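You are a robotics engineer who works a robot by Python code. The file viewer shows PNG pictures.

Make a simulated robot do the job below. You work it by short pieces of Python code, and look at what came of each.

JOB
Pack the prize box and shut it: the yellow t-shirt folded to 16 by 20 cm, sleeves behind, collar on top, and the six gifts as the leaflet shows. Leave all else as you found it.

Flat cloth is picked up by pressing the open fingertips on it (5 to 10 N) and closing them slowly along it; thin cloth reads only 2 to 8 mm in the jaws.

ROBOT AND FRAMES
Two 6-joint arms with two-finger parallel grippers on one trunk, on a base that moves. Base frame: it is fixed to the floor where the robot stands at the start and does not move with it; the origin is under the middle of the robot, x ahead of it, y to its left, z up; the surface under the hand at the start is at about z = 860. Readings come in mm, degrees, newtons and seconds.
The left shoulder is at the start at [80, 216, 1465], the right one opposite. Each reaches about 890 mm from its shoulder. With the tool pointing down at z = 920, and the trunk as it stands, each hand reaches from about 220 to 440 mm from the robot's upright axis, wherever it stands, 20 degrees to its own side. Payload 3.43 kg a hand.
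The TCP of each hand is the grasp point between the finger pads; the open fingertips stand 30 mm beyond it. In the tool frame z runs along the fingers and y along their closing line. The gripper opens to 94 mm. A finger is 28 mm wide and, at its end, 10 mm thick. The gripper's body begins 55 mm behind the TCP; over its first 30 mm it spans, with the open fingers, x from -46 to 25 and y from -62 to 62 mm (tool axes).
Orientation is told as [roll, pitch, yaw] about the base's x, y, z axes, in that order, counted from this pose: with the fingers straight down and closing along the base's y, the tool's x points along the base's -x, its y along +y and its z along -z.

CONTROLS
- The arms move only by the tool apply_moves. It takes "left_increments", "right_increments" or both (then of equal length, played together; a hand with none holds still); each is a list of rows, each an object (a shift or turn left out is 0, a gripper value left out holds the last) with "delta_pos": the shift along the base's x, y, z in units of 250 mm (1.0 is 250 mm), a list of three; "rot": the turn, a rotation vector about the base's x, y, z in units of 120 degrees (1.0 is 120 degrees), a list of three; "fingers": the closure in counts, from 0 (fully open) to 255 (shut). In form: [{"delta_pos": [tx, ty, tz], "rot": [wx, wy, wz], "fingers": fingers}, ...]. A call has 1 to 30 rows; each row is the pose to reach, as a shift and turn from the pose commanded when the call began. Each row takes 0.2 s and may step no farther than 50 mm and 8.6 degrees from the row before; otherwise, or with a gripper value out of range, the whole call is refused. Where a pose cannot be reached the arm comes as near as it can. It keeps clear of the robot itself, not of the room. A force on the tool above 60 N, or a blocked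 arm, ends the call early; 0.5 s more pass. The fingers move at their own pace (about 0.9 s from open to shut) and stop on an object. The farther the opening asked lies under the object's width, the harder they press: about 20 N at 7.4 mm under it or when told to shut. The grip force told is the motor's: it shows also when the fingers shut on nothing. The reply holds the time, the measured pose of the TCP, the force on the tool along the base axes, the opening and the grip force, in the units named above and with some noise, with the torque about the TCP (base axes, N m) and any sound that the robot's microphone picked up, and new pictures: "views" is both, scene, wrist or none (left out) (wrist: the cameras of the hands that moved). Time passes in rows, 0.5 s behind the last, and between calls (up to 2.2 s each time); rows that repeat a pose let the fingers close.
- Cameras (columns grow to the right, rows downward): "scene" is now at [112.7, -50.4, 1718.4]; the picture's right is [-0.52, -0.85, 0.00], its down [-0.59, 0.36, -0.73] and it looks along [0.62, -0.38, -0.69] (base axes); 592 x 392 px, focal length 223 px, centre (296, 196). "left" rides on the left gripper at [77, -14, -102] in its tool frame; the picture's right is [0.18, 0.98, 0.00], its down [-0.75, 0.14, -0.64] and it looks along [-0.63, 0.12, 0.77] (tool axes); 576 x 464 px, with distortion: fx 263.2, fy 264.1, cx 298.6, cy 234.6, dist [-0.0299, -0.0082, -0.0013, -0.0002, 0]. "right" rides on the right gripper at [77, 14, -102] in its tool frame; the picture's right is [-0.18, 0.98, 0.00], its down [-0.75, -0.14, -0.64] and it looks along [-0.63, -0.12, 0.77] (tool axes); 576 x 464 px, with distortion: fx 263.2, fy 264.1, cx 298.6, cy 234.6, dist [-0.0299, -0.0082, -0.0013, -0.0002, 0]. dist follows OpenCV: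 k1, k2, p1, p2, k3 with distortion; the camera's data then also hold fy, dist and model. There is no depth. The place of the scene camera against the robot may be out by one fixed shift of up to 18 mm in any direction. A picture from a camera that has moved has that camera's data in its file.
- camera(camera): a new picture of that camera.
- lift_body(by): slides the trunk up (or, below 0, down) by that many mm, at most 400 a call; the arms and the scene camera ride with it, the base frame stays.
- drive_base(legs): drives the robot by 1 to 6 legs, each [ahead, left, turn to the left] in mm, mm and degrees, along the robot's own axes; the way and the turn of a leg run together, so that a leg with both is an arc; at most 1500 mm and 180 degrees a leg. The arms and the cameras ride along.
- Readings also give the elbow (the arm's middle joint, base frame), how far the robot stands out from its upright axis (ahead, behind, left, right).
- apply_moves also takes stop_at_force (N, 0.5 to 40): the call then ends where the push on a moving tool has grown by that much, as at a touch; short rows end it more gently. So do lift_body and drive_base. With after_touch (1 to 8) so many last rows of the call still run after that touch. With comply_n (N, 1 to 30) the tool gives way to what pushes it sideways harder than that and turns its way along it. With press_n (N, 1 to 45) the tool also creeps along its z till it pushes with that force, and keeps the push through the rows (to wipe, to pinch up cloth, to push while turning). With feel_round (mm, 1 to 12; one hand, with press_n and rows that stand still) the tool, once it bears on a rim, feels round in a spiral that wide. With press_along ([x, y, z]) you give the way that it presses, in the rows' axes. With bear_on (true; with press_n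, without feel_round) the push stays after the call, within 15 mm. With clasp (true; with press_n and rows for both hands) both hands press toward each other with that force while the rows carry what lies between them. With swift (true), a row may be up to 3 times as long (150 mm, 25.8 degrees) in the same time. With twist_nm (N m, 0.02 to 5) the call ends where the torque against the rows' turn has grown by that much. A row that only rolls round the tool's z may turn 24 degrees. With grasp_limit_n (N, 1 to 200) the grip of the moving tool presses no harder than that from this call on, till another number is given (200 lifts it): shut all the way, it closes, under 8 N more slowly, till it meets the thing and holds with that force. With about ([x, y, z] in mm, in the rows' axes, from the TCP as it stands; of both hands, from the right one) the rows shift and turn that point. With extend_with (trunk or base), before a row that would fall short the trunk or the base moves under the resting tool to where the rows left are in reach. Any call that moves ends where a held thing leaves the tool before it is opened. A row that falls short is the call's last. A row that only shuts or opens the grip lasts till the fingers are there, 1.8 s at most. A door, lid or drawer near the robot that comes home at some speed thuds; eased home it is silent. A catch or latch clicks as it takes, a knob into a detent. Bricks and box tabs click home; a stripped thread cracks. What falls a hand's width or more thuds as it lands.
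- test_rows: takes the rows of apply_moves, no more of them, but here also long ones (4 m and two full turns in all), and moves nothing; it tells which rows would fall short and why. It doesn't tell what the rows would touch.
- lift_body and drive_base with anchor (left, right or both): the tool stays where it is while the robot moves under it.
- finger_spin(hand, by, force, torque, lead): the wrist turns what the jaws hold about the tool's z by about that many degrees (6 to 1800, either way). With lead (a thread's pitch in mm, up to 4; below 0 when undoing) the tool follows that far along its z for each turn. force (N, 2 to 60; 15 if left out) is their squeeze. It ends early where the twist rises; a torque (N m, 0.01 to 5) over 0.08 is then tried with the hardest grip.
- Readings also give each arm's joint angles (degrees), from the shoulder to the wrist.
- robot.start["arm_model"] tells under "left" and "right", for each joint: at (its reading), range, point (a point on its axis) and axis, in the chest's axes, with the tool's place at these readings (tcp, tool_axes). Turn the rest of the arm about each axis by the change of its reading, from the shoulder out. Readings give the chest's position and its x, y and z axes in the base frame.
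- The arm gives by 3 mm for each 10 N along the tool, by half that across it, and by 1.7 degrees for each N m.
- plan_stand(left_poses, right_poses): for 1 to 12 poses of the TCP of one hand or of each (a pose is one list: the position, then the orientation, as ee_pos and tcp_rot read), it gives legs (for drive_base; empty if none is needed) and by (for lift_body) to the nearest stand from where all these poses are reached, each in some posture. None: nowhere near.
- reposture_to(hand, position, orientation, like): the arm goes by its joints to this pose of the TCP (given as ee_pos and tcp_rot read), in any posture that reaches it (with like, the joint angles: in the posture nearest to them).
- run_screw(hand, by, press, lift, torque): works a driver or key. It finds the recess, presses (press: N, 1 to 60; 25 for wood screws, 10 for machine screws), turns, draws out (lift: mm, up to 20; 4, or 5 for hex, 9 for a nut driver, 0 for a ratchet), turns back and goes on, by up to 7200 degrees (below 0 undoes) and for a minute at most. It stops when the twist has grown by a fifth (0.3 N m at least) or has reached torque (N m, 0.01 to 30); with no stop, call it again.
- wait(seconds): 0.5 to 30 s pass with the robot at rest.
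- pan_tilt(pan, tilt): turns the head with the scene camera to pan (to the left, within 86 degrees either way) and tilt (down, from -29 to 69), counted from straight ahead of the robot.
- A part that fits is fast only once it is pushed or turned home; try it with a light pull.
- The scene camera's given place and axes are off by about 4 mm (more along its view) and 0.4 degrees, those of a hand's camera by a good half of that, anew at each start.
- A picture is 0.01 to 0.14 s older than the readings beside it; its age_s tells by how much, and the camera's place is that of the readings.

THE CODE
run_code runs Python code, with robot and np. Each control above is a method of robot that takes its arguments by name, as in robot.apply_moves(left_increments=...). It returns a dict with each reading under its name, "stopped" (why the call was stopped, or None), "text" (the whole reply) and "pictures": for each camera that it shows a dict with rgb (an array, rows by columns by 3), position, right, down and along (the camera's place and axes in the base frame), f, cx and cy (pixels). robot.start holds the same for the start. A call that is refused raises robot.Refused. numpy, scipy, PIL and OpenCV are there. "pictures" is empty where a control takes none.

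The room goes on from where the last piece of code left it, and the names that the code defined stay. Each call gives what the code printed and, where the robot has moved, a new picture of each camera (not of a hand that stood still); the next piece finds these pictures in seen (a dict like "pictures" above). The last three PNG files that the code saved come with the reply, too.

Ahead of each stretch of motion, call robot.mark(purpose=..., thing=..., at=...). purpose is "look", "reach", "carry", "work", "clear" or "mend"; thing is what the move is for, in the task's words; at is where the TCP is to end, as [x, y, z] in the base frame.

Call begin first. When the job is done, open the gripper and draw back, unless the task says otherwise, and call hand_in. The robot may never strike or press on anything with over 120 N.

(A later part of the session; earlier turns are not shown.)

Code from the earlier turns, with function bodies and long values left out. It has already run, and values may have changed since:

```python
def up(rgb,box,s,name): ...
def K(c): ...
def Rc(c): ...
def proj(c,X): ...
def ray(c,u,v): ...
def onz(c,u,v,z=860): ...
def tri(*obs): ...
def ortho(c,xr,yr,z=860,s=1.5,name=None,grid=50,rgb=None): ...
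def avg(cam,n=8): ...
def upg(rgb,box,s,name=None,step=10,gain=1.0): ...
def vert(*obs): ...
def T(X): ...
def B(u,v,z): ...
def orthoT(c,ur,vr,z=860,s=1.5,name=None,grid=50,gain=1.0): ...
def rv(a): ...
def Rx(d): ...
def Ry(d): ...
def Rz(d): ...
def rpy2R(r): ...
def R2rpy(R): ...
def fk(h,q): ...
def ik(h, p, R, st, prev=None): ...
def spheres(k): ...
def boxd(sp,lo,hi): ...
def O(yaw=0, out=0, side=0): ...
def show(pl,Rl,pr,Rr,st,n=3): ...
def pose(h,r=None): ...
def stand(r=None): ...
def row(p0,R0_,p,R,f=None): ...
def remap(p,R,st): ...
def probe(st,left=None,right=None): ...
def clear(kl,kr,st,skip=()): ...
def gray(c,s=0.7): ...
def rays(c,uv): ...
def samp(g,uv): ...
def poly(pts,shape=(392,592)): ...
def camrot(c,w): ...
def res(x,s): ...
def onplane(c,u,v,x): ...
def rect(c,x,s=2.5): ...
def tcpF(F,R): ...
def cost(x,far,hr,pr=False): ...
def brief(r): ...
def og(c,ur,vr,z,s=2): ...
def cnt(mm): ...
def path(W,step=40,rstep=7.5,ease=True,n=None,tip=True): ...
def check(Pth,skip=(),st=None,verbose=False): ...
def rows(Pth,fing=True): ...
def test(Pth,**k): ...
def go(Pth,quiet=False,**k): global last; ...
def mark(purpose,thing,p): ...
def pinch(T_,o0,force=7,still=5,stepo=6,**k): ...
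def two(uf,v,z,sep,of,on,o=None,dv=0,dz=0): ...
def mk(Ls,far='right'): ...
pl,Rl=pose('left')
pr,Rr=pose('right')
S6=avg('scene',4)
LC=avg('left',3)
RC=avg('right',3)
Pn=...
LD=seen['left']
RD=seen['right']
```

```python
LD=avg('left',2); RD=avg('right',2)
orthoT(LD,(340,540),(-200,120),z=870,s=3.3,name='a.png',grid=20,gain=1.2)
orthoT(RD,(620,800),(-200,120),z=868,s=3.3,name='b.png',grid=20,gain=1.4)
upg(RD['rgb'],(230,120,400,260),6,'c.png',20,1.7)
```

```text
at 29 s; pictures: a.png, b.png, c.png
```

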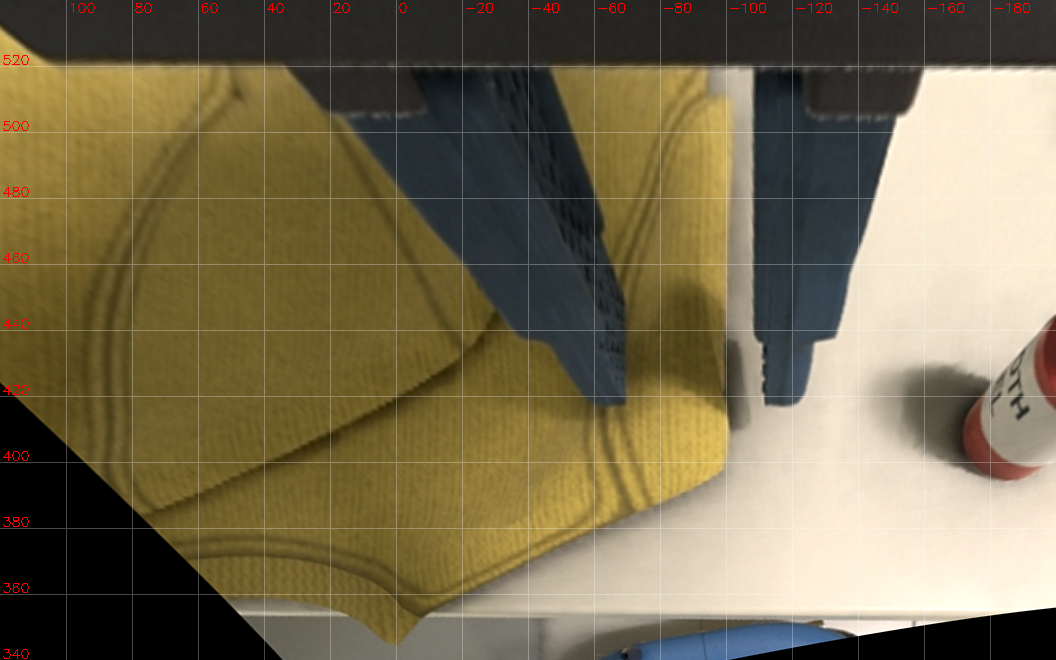

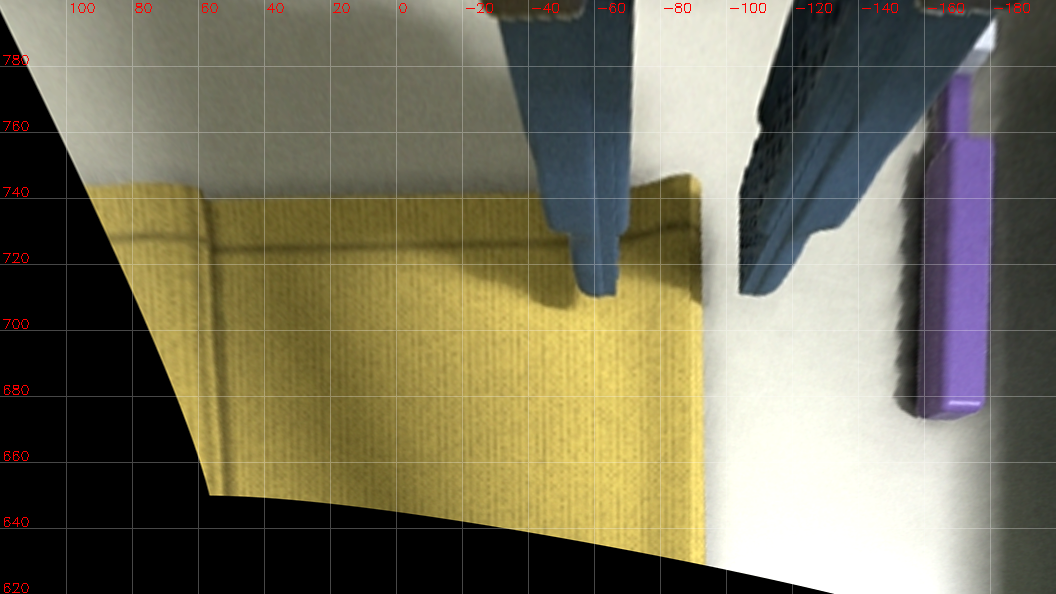

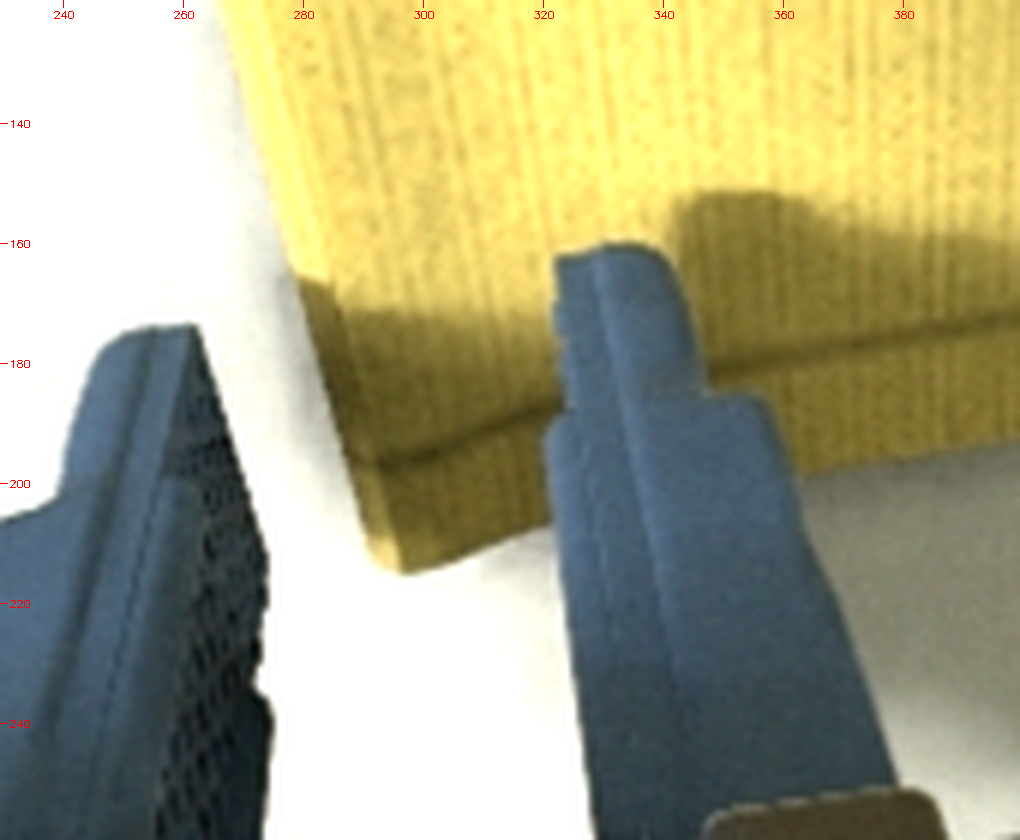

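```python
def pinch2(T_,force=6,still=4,nstep=6,**k):
    # T_: hand -> (tip, R, opening, shift while closing)
    Pp={}
    for h,(F,R,o0,sh) in T_.items():
        p=np.asarray(F,float)-30*R[:,2]; L=[(p,R,o0)]*still
        for i in range(1,nstep+1):
            t=i/nstep; L.append((p+np.asarray(sh,float)*t,R,o0+(6-o0)*t if i<nstep else 0))
        L+=[L[-1]]*3; Pp[h]=L
    return go(Pp,press_n=force,**k)
mark("reach","yellow t-shirt",(425,-80,896))
pinch2({'left':((425,-93,872),O(),34,(0,13,0)),'right':((716,-84,868),O(0,2),30,(0,12,0))})
```

```text
t=31.7 stopped=None stand=[ 127.8  -65.6    9.5 1464.4]
 left: tcp [424.4 -79.8 897.1] tip [424.4 -79.9 867.1] rpyT [-0.2 -0.  -0.3] F [1.7, 0.8, 2.2] open 3.2 grip 8.0 q [-52.7, -1.5, 0.0, 98.3, 0.2, -96.7, 43.2]
 right: tcp [715.9 -72.3 892.9] tip [717.  -72.3 862.9] rpyT [-0.1 -2.2 -0.1] F [0.2, -1.3, 5.3] open 3.2 grip 6.5 q [-13.4, 25.7, 0.0, 60.8, -1.0, -84.6, 22.8]
 left joints allow a turn about the tool's z of: [210.0, -120.0]
 right joints allow a turn about the tool's z of: [150.0, -190.0]
at 32 s; pictures: scene, right, left
```

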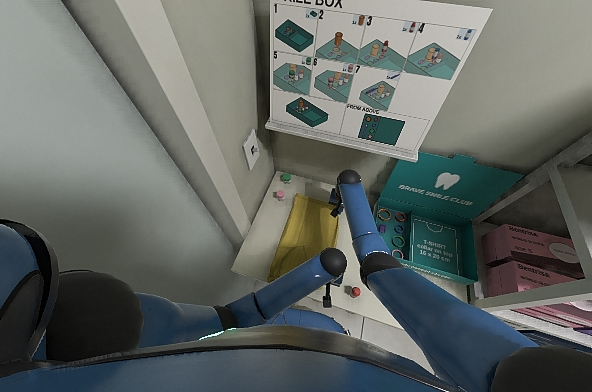

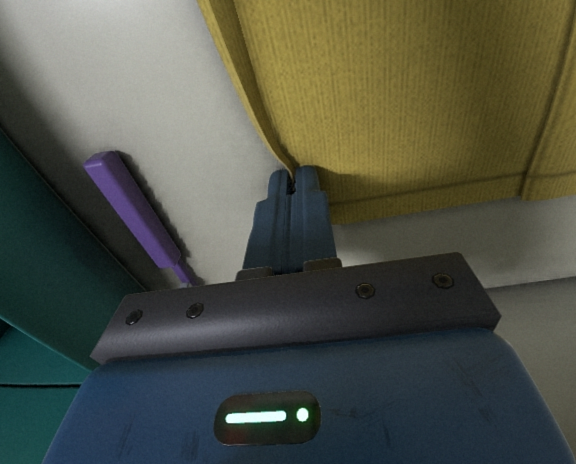

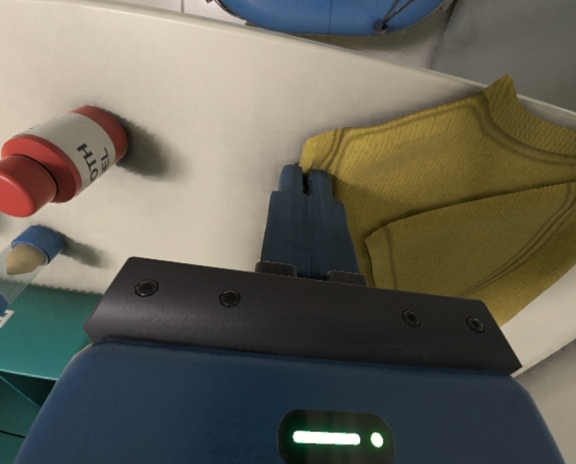

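```python
LE=avg('left',3); RE=avg('right',3)
upg(LE['rgb'],(250,100,410,260),6,'a.png',20,1.5)
upg(RE['rgb'],(210,90,370,250),6,'b.png',20,1.7)
S7=avg('scene',4); orthoT(S7,(300,880),(-350,300),z=866,s=1.7,name='c.png',gain=1.2)
```

```text
at 32 s; pictures: a.png, b.png, c.png
```

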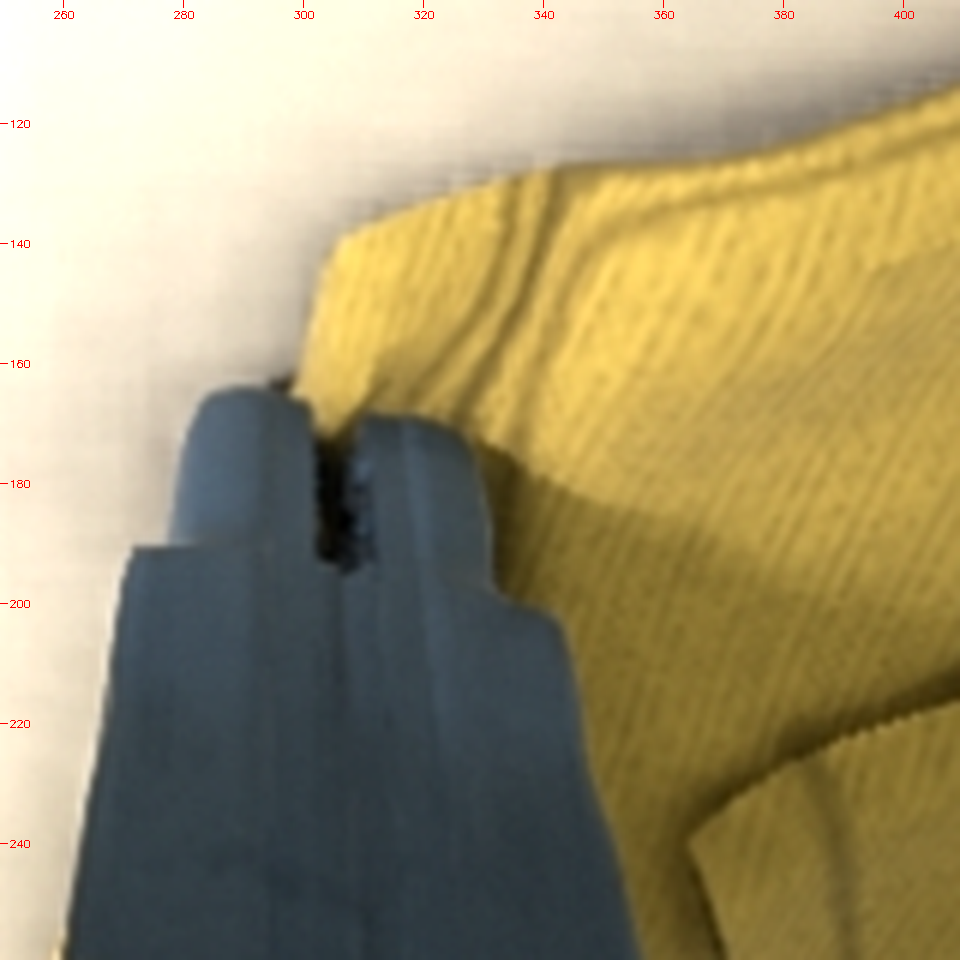

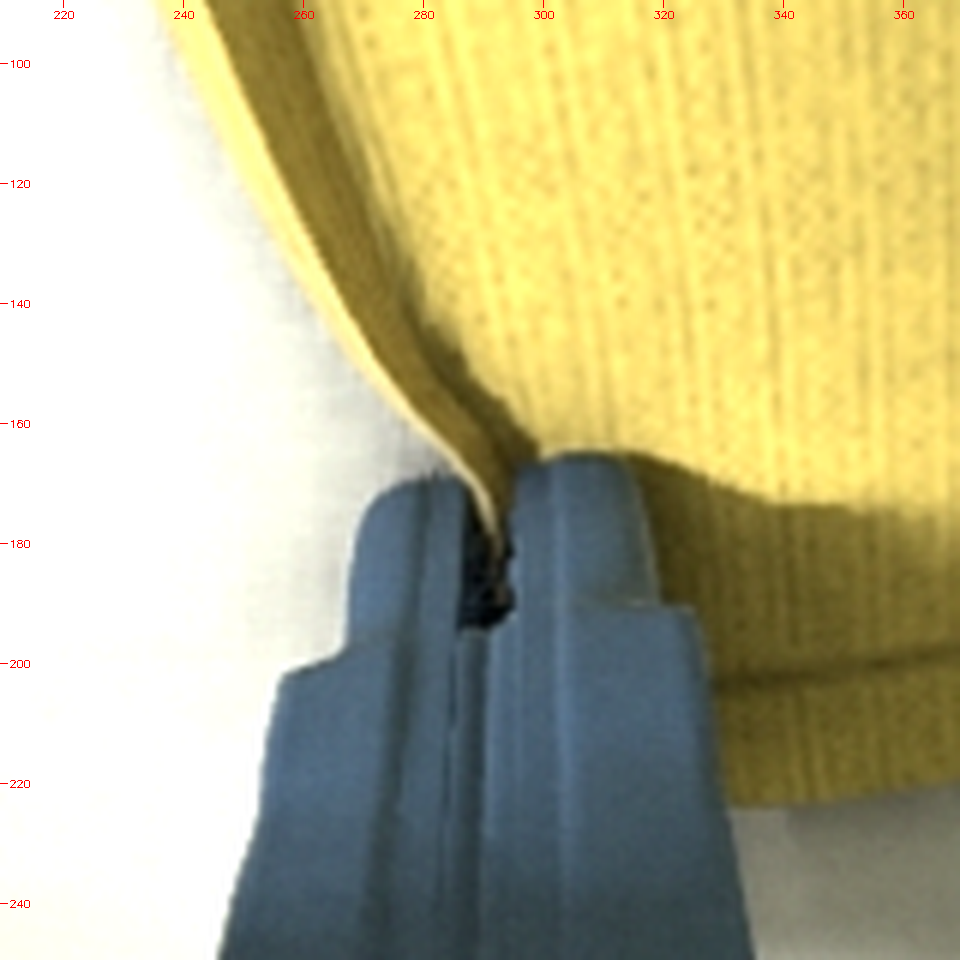

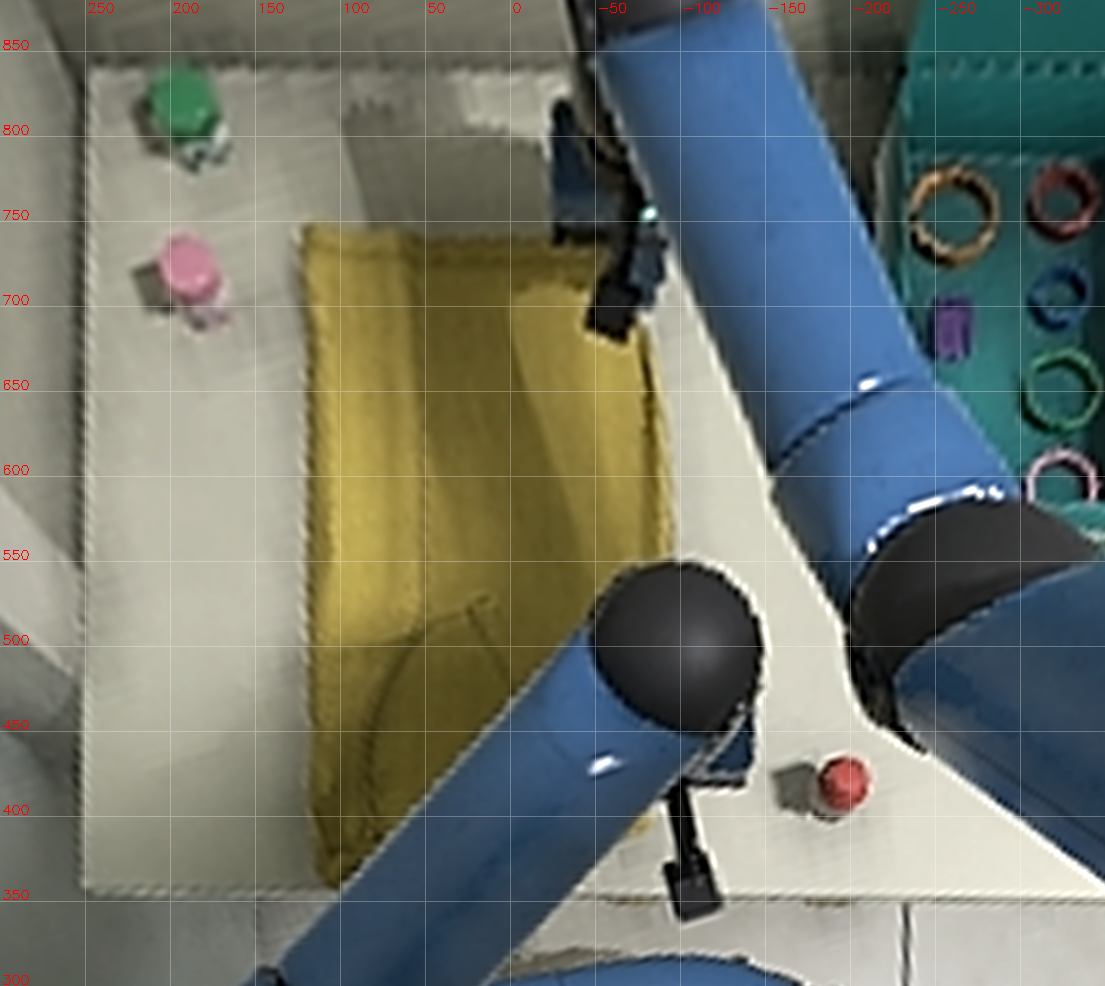

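```python
mark("work","yellow t-shirt",(425,-72,918))
go(path({'left':[((424,-76,880),O()),((424,-70,890),O(0,0,-2))],'right':[((717,-70,875),O(0,2)),((717,-64,884),O(0,2,-2))]},step=10))
LE=avg('left',3); RE=avg('right',3)
upg(LE['rgb'],(250,100,410,260),6,'a.png',20,1.5)
upg(RE['rgb'],(210,90,370,250),6,'b.png',20,1.7)
```

```text
t=33.0 stopped=None stand=[ 129.   -65.     9.5 1464.4]
 left: tcp [424.3 -68.6 919.6] tip [424.3 -69.6 889.6] rpyT [-1.8  0.1  0.2] F [-0.2, -0.9, -0.1] open 3.2 grip 8.5 q [-50.7, -3.2, 0.0, 104.1, 1.4, -99.8, 42.0]
 right: tcp [715.7 -62.5 911.1] tip [716.5 -63.4 881.1] rpyT [-1.8 -1.6  0.4] F [0.9, -0.2, 0.4] open 2.8 grip 6.8 q [-14.9, 26.5, 0.0, 62.8, -2.3, -88.6, 23.8]
 left joints allow a turn about the tool's z of: [210.0, -130.0]
 right joints allow a turn about the tool's z of: [140.0, -190.0]
at 33 s; pictures: scene, right, left, a.png, b.png
```

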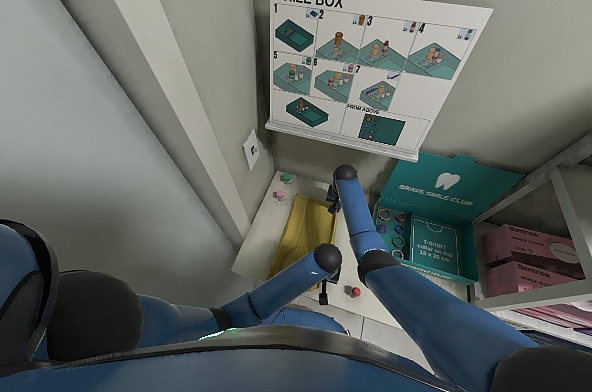

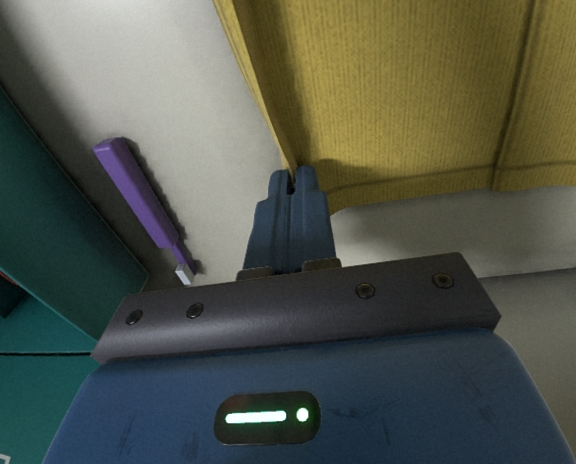

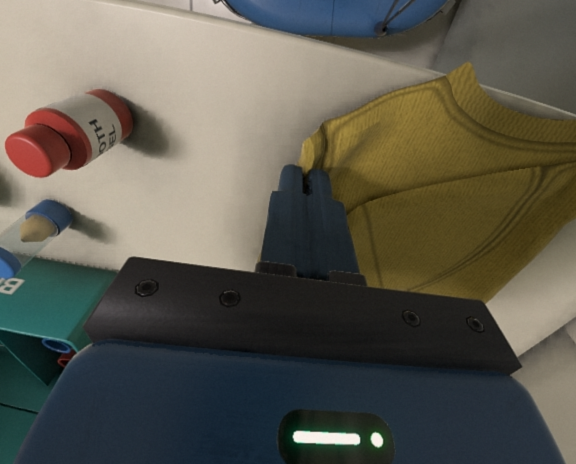

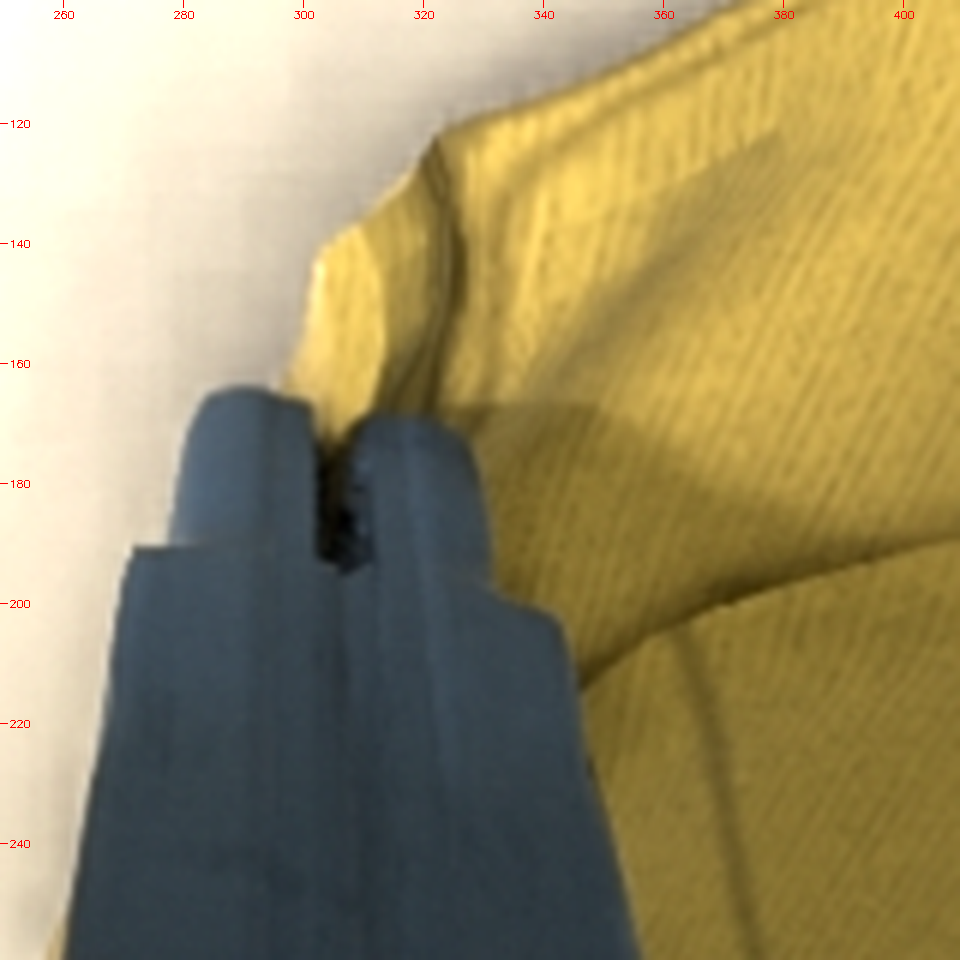

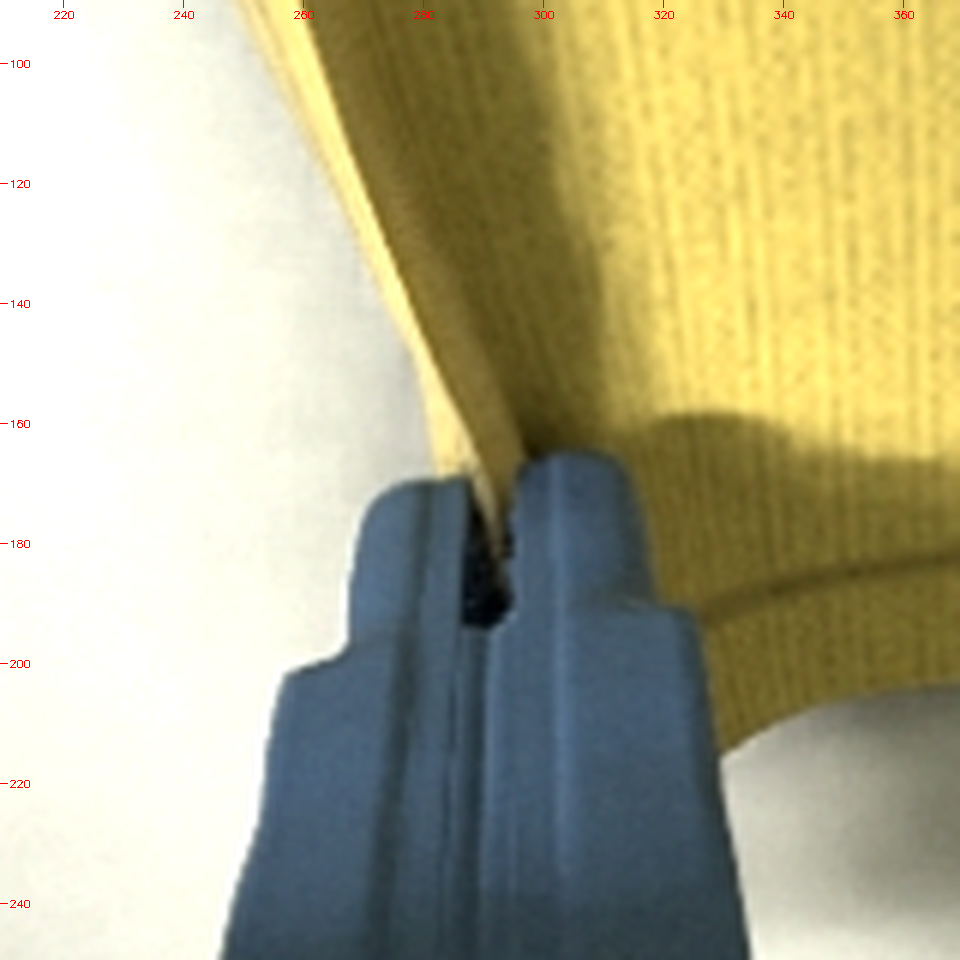

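```python
Pf=path({'left':[((424,-46,903),O(0,0,-10)),((424,-16,899),O(0,0,-20)),((424,4,886),O(0,0,-27))],'right':[((717,-46,891),O(0,3,-9)),((717,-23,888),O(0,5,-18)),((717,-7,879),O(0,7,-25))]},step=12,rstep=5)
check(Pf)
mark("work","yellow t-shirt",(424,17,913))
go(Pf)
S8=avg('scene',4); orthoT(S8,(300,880),(-350,300),z=868,s=1.7,name='a.png',gain=1.2)
LF=avg('left',2); RF=avg('right',2)
orthoT(LF,(330,540),(-160,140),z=872,s=3.3,name='b.png',grid=20,gain=1.2)
orthoT(RF,(580,800),(-160,140),z=870,s=3.3,name='c.png',grid=20,gain=1.4)
```

```text
rows 10 margins {'left': (np.float64(15.5), 0, [-50.0, -4.0, 0.0, 106.0, 3.0, -100.0, 41.0]), 'right': (np.float64(1.0), 9, [-29.0, 47.0, 0.0, 21.0, -24.0, -80.0, 44.0])} jump 8 [('arms', (34, 0)), ('l-chest', (63, 0)), ('r-ledge', (65, 2)), ('r-table', (65, 9))]
t=36.2 stopped=None stand=[ 128.8  -65.2    9.5 1464.4]
 left: tcp [423.4  18.2 912.3] tip [423.4   4.7 885.5] rpyT [-26.9  -0.1  -0.2] F [0.6, -1.6, 3.2] open 2.8 grip 8.2 q [-20.4, -16.0, 0.0, 110.8, 26.4, -89.2, 11.9]
 right: tcp [713.3   5.3 906.2] tip [717.1  -7.3 879.3] rpyT [-25.3  -6.7   2.7] F [2.8, 0.0, -0.1] open 2.8 grip 6.0 q [-29.5, 47.5, 0.0, 19.9, -24.6, -78.9, 44.8]
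 left joints allow a turn about the tool's z of: [180.0, -160.0]
 right joints allow a turn about the tool's z of: [120.0, -220.0]
at 36 s; pictures: scene, right, left, a.png, b.png, c.png
```

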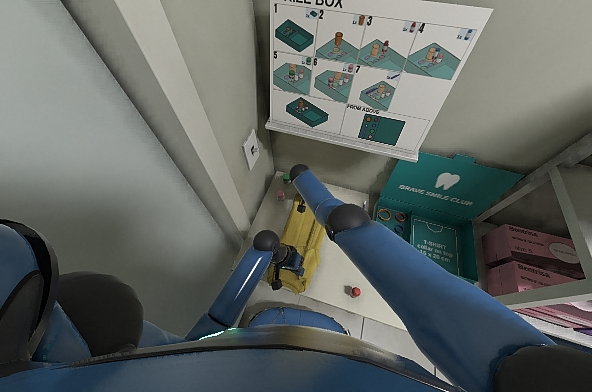

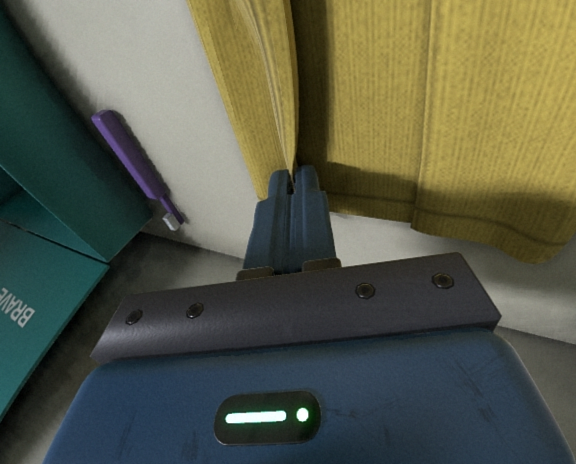

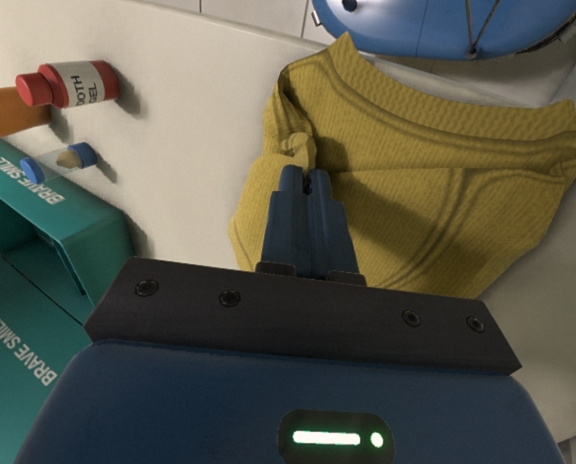

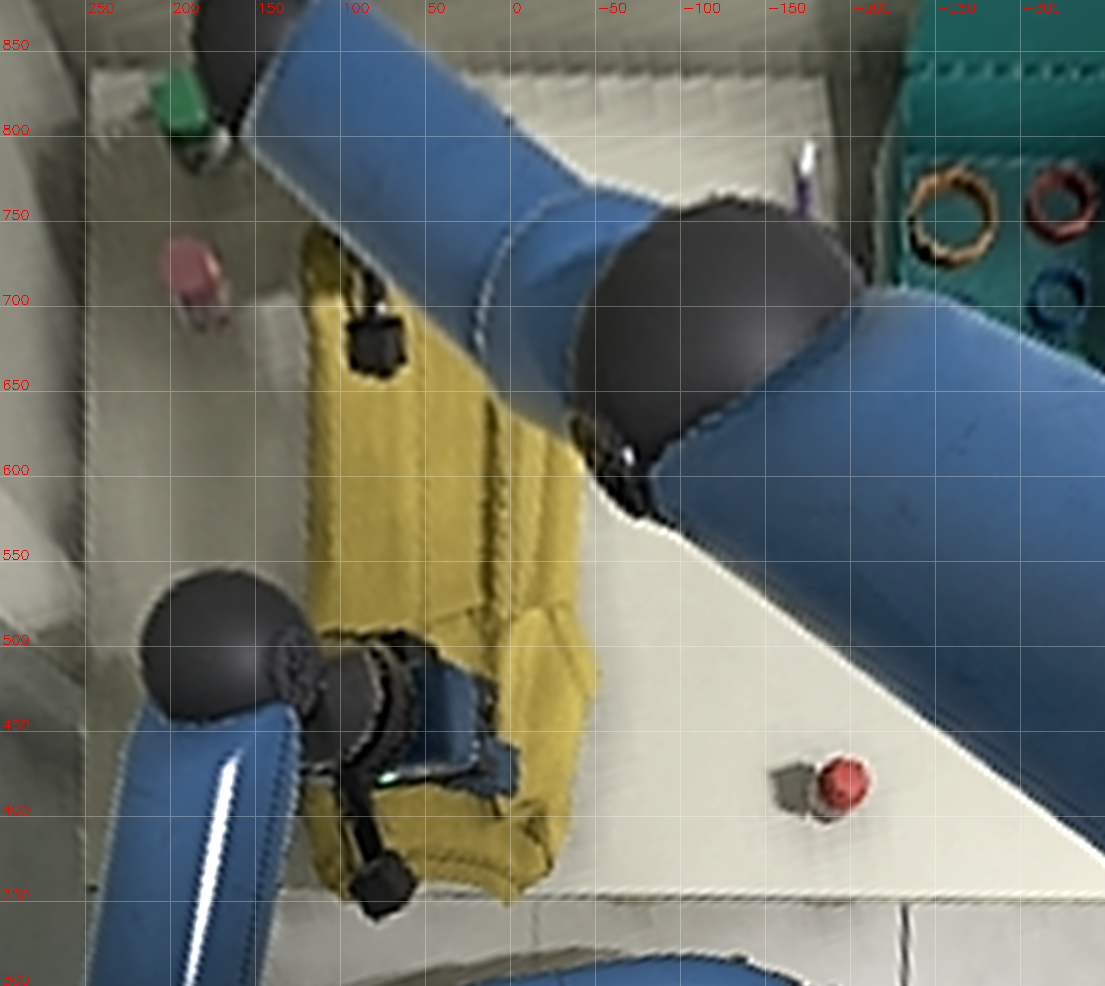

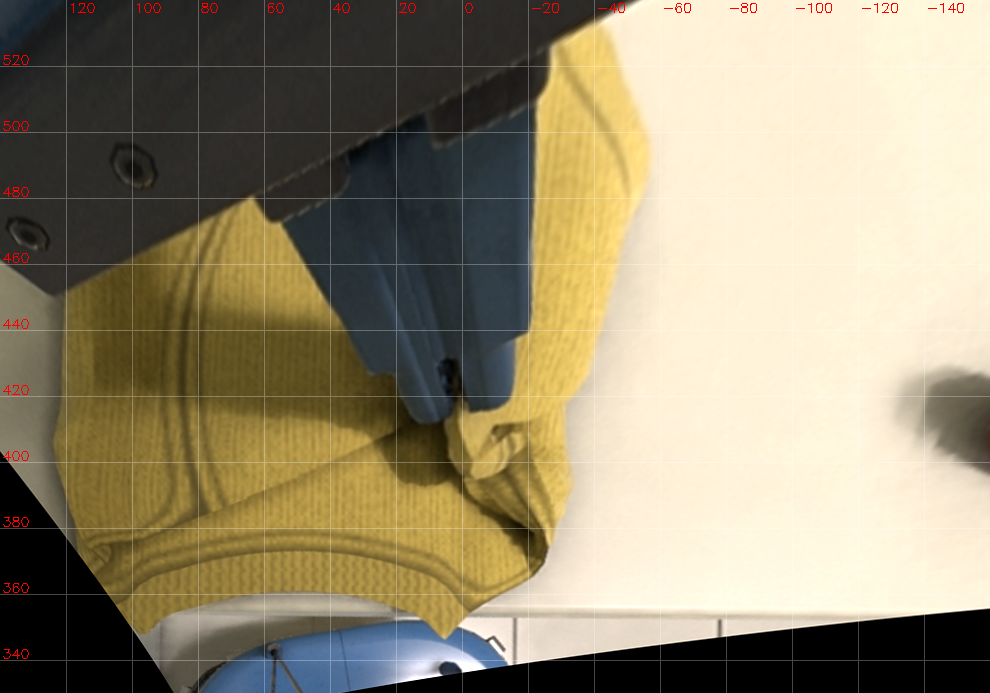

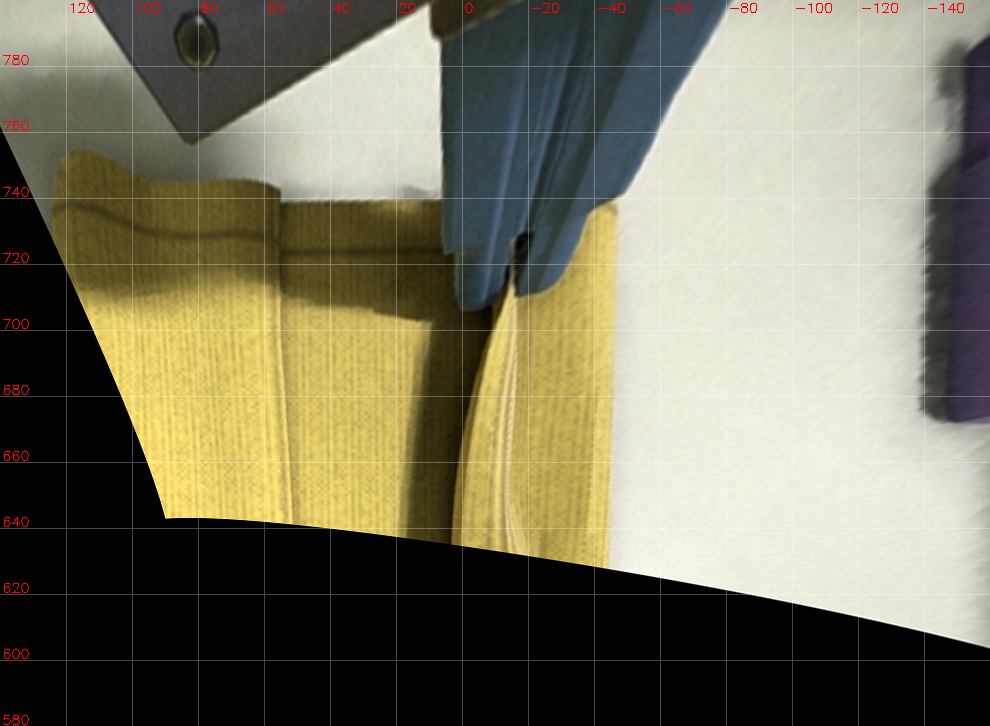

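```python
Pf=path({'left':[((424,11,884),O(0,0,-27))],'right':[((717,11,877),O(0,18,-17))]},step=8,rstep=4)
check(Pf)
Rl,Rr=O(0,0,-27),O(0,18,-17)
def tcpl(L): return [(np.asarray(F,float)-30*R[:,2],R,o) for F,R,o in L]
rel={'left':tcpl([((424,13,887),Rl,24),((424,15,890),Rl,26),((424,16,892),Rl,26),((424,20,902),Rl,28),((424,22,920),O(0,1,-23),30),((426,16,932),O(0,2,-18),32)]),
     'right':tcpl([((717,13,879),Rr,24),((717,15,881),Rr,26),((717,16,883),Rr,26),((716,19,893),Rr,28),((713,18,910),O(0,17,-13),30),((710,10,922),O(0,15,-8),32)])}
Pq={h:Pf[h]+rel[h] for h in rel}
check(Pq)
mark("work","yellow t-shirt",(424,25,911))
go(Pq)
S8=avg('scene',4); orthoT(S8,(300,880),(-350,300),z=868,s=1.7,name='a.png',gain=1.2)
LF=avg('left',2); RF=avg('right',2)
orthoT(LF,(330,580),(-160,140),z=872,s=3.3,name='b.png',grid=20,gain=1.2)
orthoT(RF,(560,800),(-160,140),z=870,s=3.3,name='c.png',grid=20,gain=1.4)
```

```text
rows 5 margins {'left': (np.float64(25.4), 4, [-19.0, -16.0, 0.0, 110.0, 27.0, -90.0, 11.0]), 'right': (np.float64(4.2), 0, [-30.0, 42.0, 0.0, 31.0, -24.0, -82.0, 43.0])} jump 11 [('r-table', (67, 0)), ('l-table', (67, 3)), ('arms', (77, 4)), ('r-back', (94, 0))]
rows 11 margins {'left': (np.float64(16.9), 10, [-26.0, -15.0, 0.0, 121.0, 17.0, -98.0, 20.0]), 'right': (np.float64(4.2), 0, [-30.0, 42.0, 0.0, 31.0, -24.0, -82.0, 43.0])} jump 11 [('r-ledge', (58, 10)), ('arms', (60, 10)), ('r-table', (67, 0)), ('l-table', (67, 3))]
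t=39.3 stopped=None stand=[ 128.5  -64.9    9.5 1464.4]
 left: tcp [425.   25.5 961. ] tip [426.1  16.1 932.5] rpyT [-18.3  -1.9   0.9] F [1.2, 0.5, 1.2] open 32.0 grip 0.1 q [-25.4, -15.5, 0.0, 121.2, 17.0, -98.0, 20.3]
 right: tcp [701.7  14.7 951. ] tip [709.5  10.7 922.3] rpyT [ -8.2 -14.9   2.5] F [2.2, 1.4, -0.6] open 31.6 grip 0.0 q [-27.8, 25.5, 0.0, 70.1, -15.1, -88.0, 35.1]
 left joints allow a turn about the tool's z of: [190.0, -150.0]
 right joints allow a turn about the tool's z of: [130.0, -200.0]
at 39 s; pictures: scene, right, left, a.png, b.png, c.png
```

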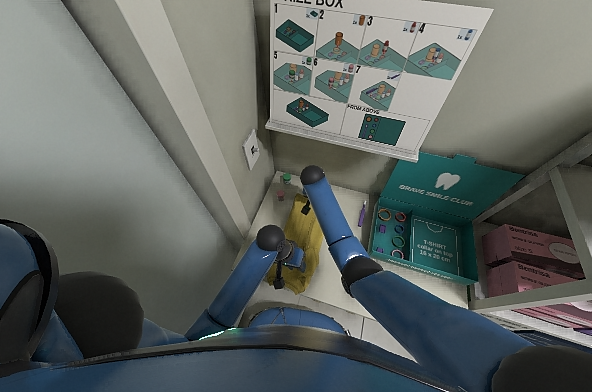

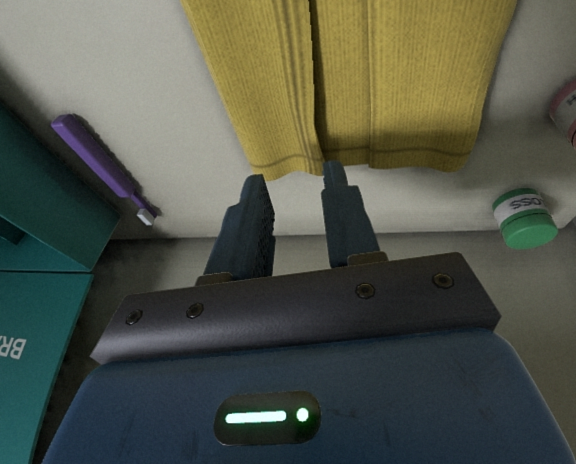

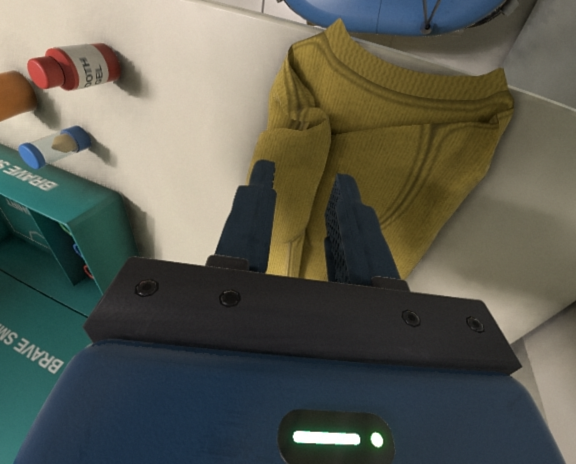

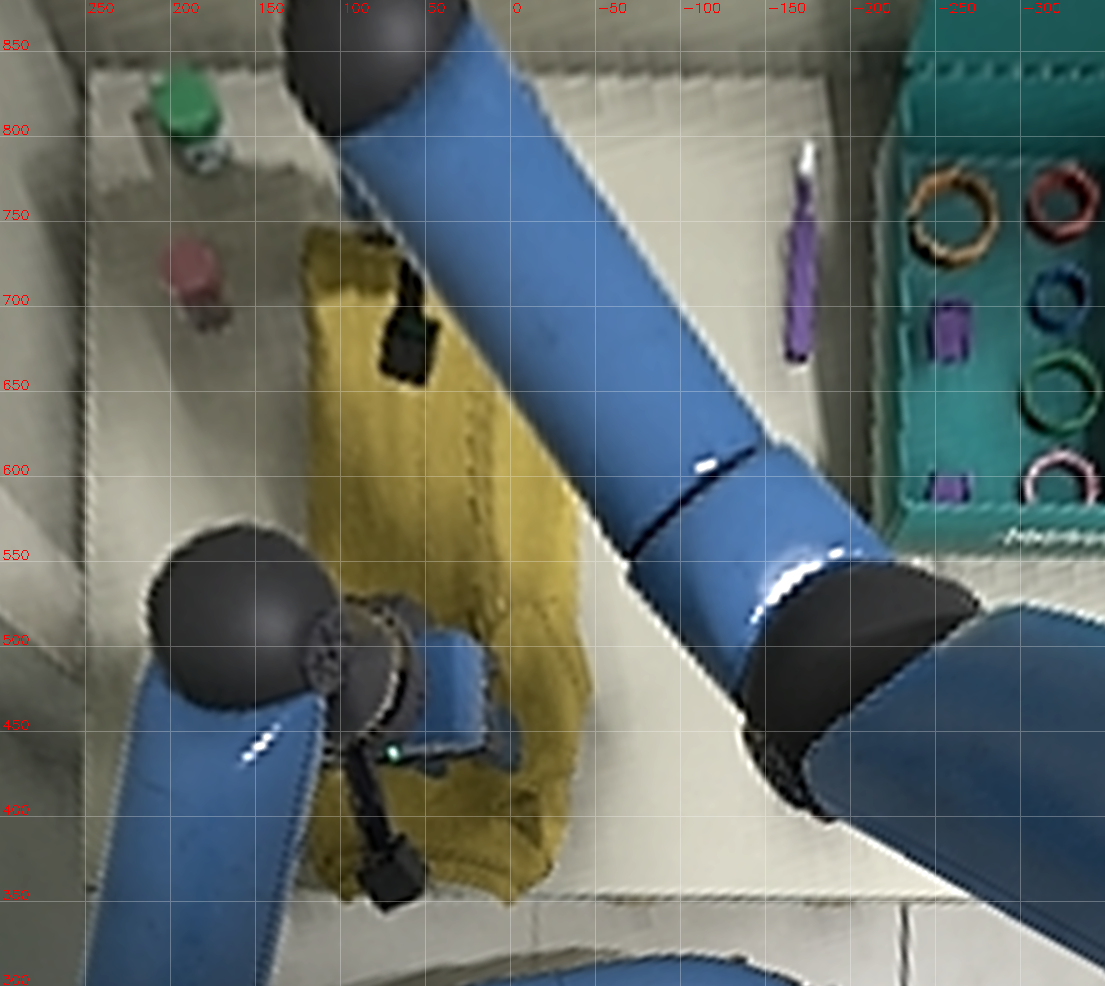

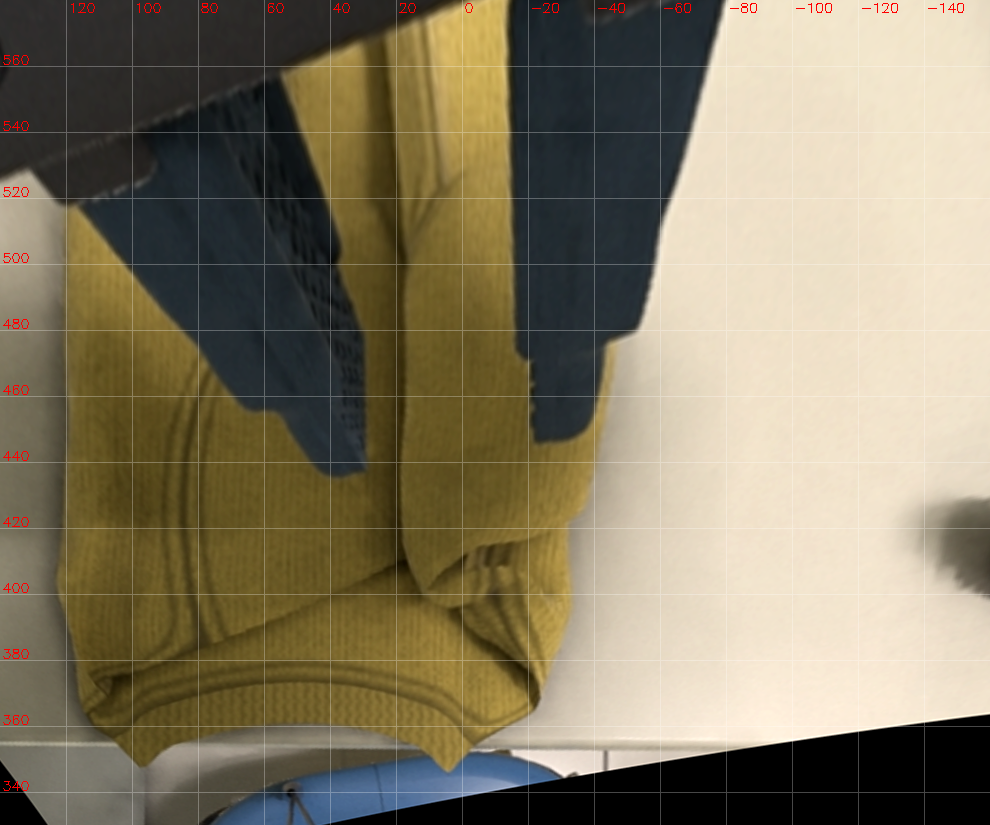

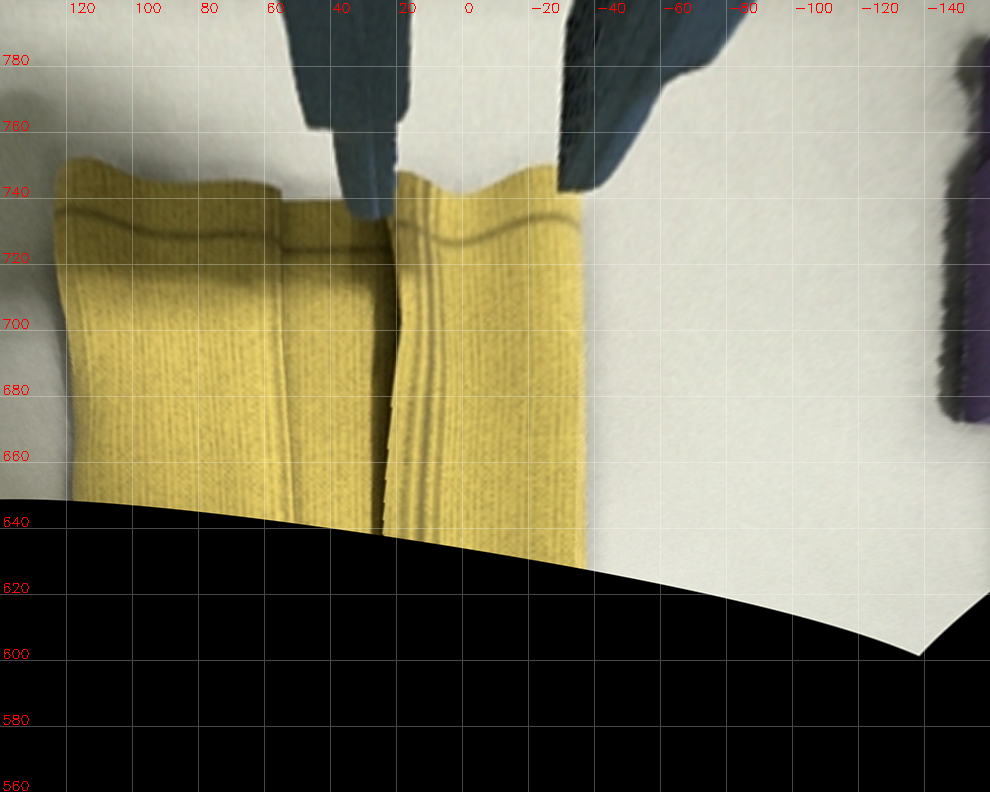

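```python
Pn=path({'left':[((468,-25,915),O(0,1,-5),40),((478,-35,892),O(),40),((478,-35,878),O(),40)],'right':[((716,0,920),O(55,9,0),36),((724,-5,915),O(85,3,3),40),((725,-6,912),O(90,2,4),40)]},step=30,rstep=8)
test(Pn)
```

```text
rows 13 margins {'left': (np.float64(12.5), 8, [-41.0, -1.0, 0.0, 105.0, 2.0, -102.0, 32.0]), 'right': (np.float64(25.6), 10, [-19.0, 29.0, 0.0, 64.0, 1.0, -89.0, -54.0])} jump 8 [('arms', (10, 10)), ('r-ledge', (36, 9)), ('r-back', (53, 12)), ('l-chest', (65, 10))]
every row is in reach
at 39 s; pictures: scene
```

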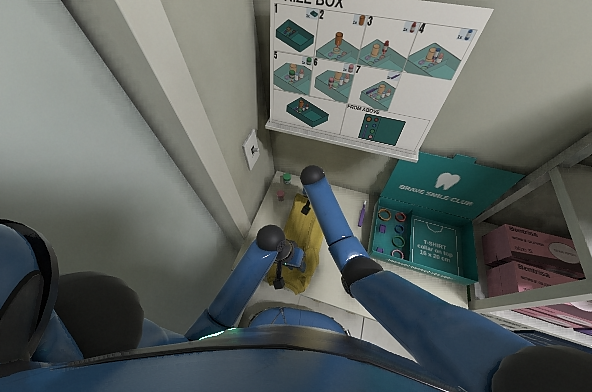

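```python
Pn=path({'left':[((468,-25,915),O(0,1,-6),40),((478,-35,892),O(0,0,-1),40),((478,-35,876),O(),40)],'right':[((712,-12,920),O(55,9,6),34),((715,-21,914),O(85,2,10),30),((716,-22,910),O(90,0,10),30)]},step=30,rstep=8)
check(Pn)
mark("reach","yellow t-shirt's sleeve",(478,-35,906))
go(Pn)
LG=avg('left',2); upg(LG['rgb'],(220,90,420,280),5,'a.png',20,1.4)
orthoT(LG,(330,580),(-160,140),z=878,s=3.3,name='b.png',grid=20,gain=1.2)
```

```text
rows 13 margins {'left': (np.float64(13.3), 8, [-40.0, -1.0, 0.0, 105.0, 3.0, -102.0, 31.0]), 'right': (np.float64(25.1), 12, [-14.0, 27.0, 0.0, 67.0, 9.0, -90.0, -67.0])} jump 9 [('arms', (37, 10)), ('r-ledge', (40, 8)), ('r-back', (58, 12)), ('l-chest', (66, 12))]
t=42.5 stopped=None stand=[ 128.7  -65.2    9.5 1464.4]
 left: tcp [478.3 -35.  905.9] tip [478.3 -35.  875.9] rpyT [-0.1  0.   0.1] F [1.2, 0.3, 2.5] open 40.0 grip 0.1 q [-41.8, 0.9, 0.0, 97.3, 0.1, -98.1, 32.7]
 right: tcp [716.4 -28.1 939.6] tip [716.5 -22.9 910.1] rpyT [ -0.1 -10.1  89.7] F [0.4, 2.4, 1.0] open 30.8 grip 0.0 q [-13.8, 26.6, 0.0, 67.3, 9.2, -89.8, -66.4]
 left joints allow a turn about the tool's z of: [200.0, -140.0]
 right joints allow a turn about the tool's z of: [230.0, -100.0]
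at 43 s; pictures: scene, right, left, a.png, b.png
```

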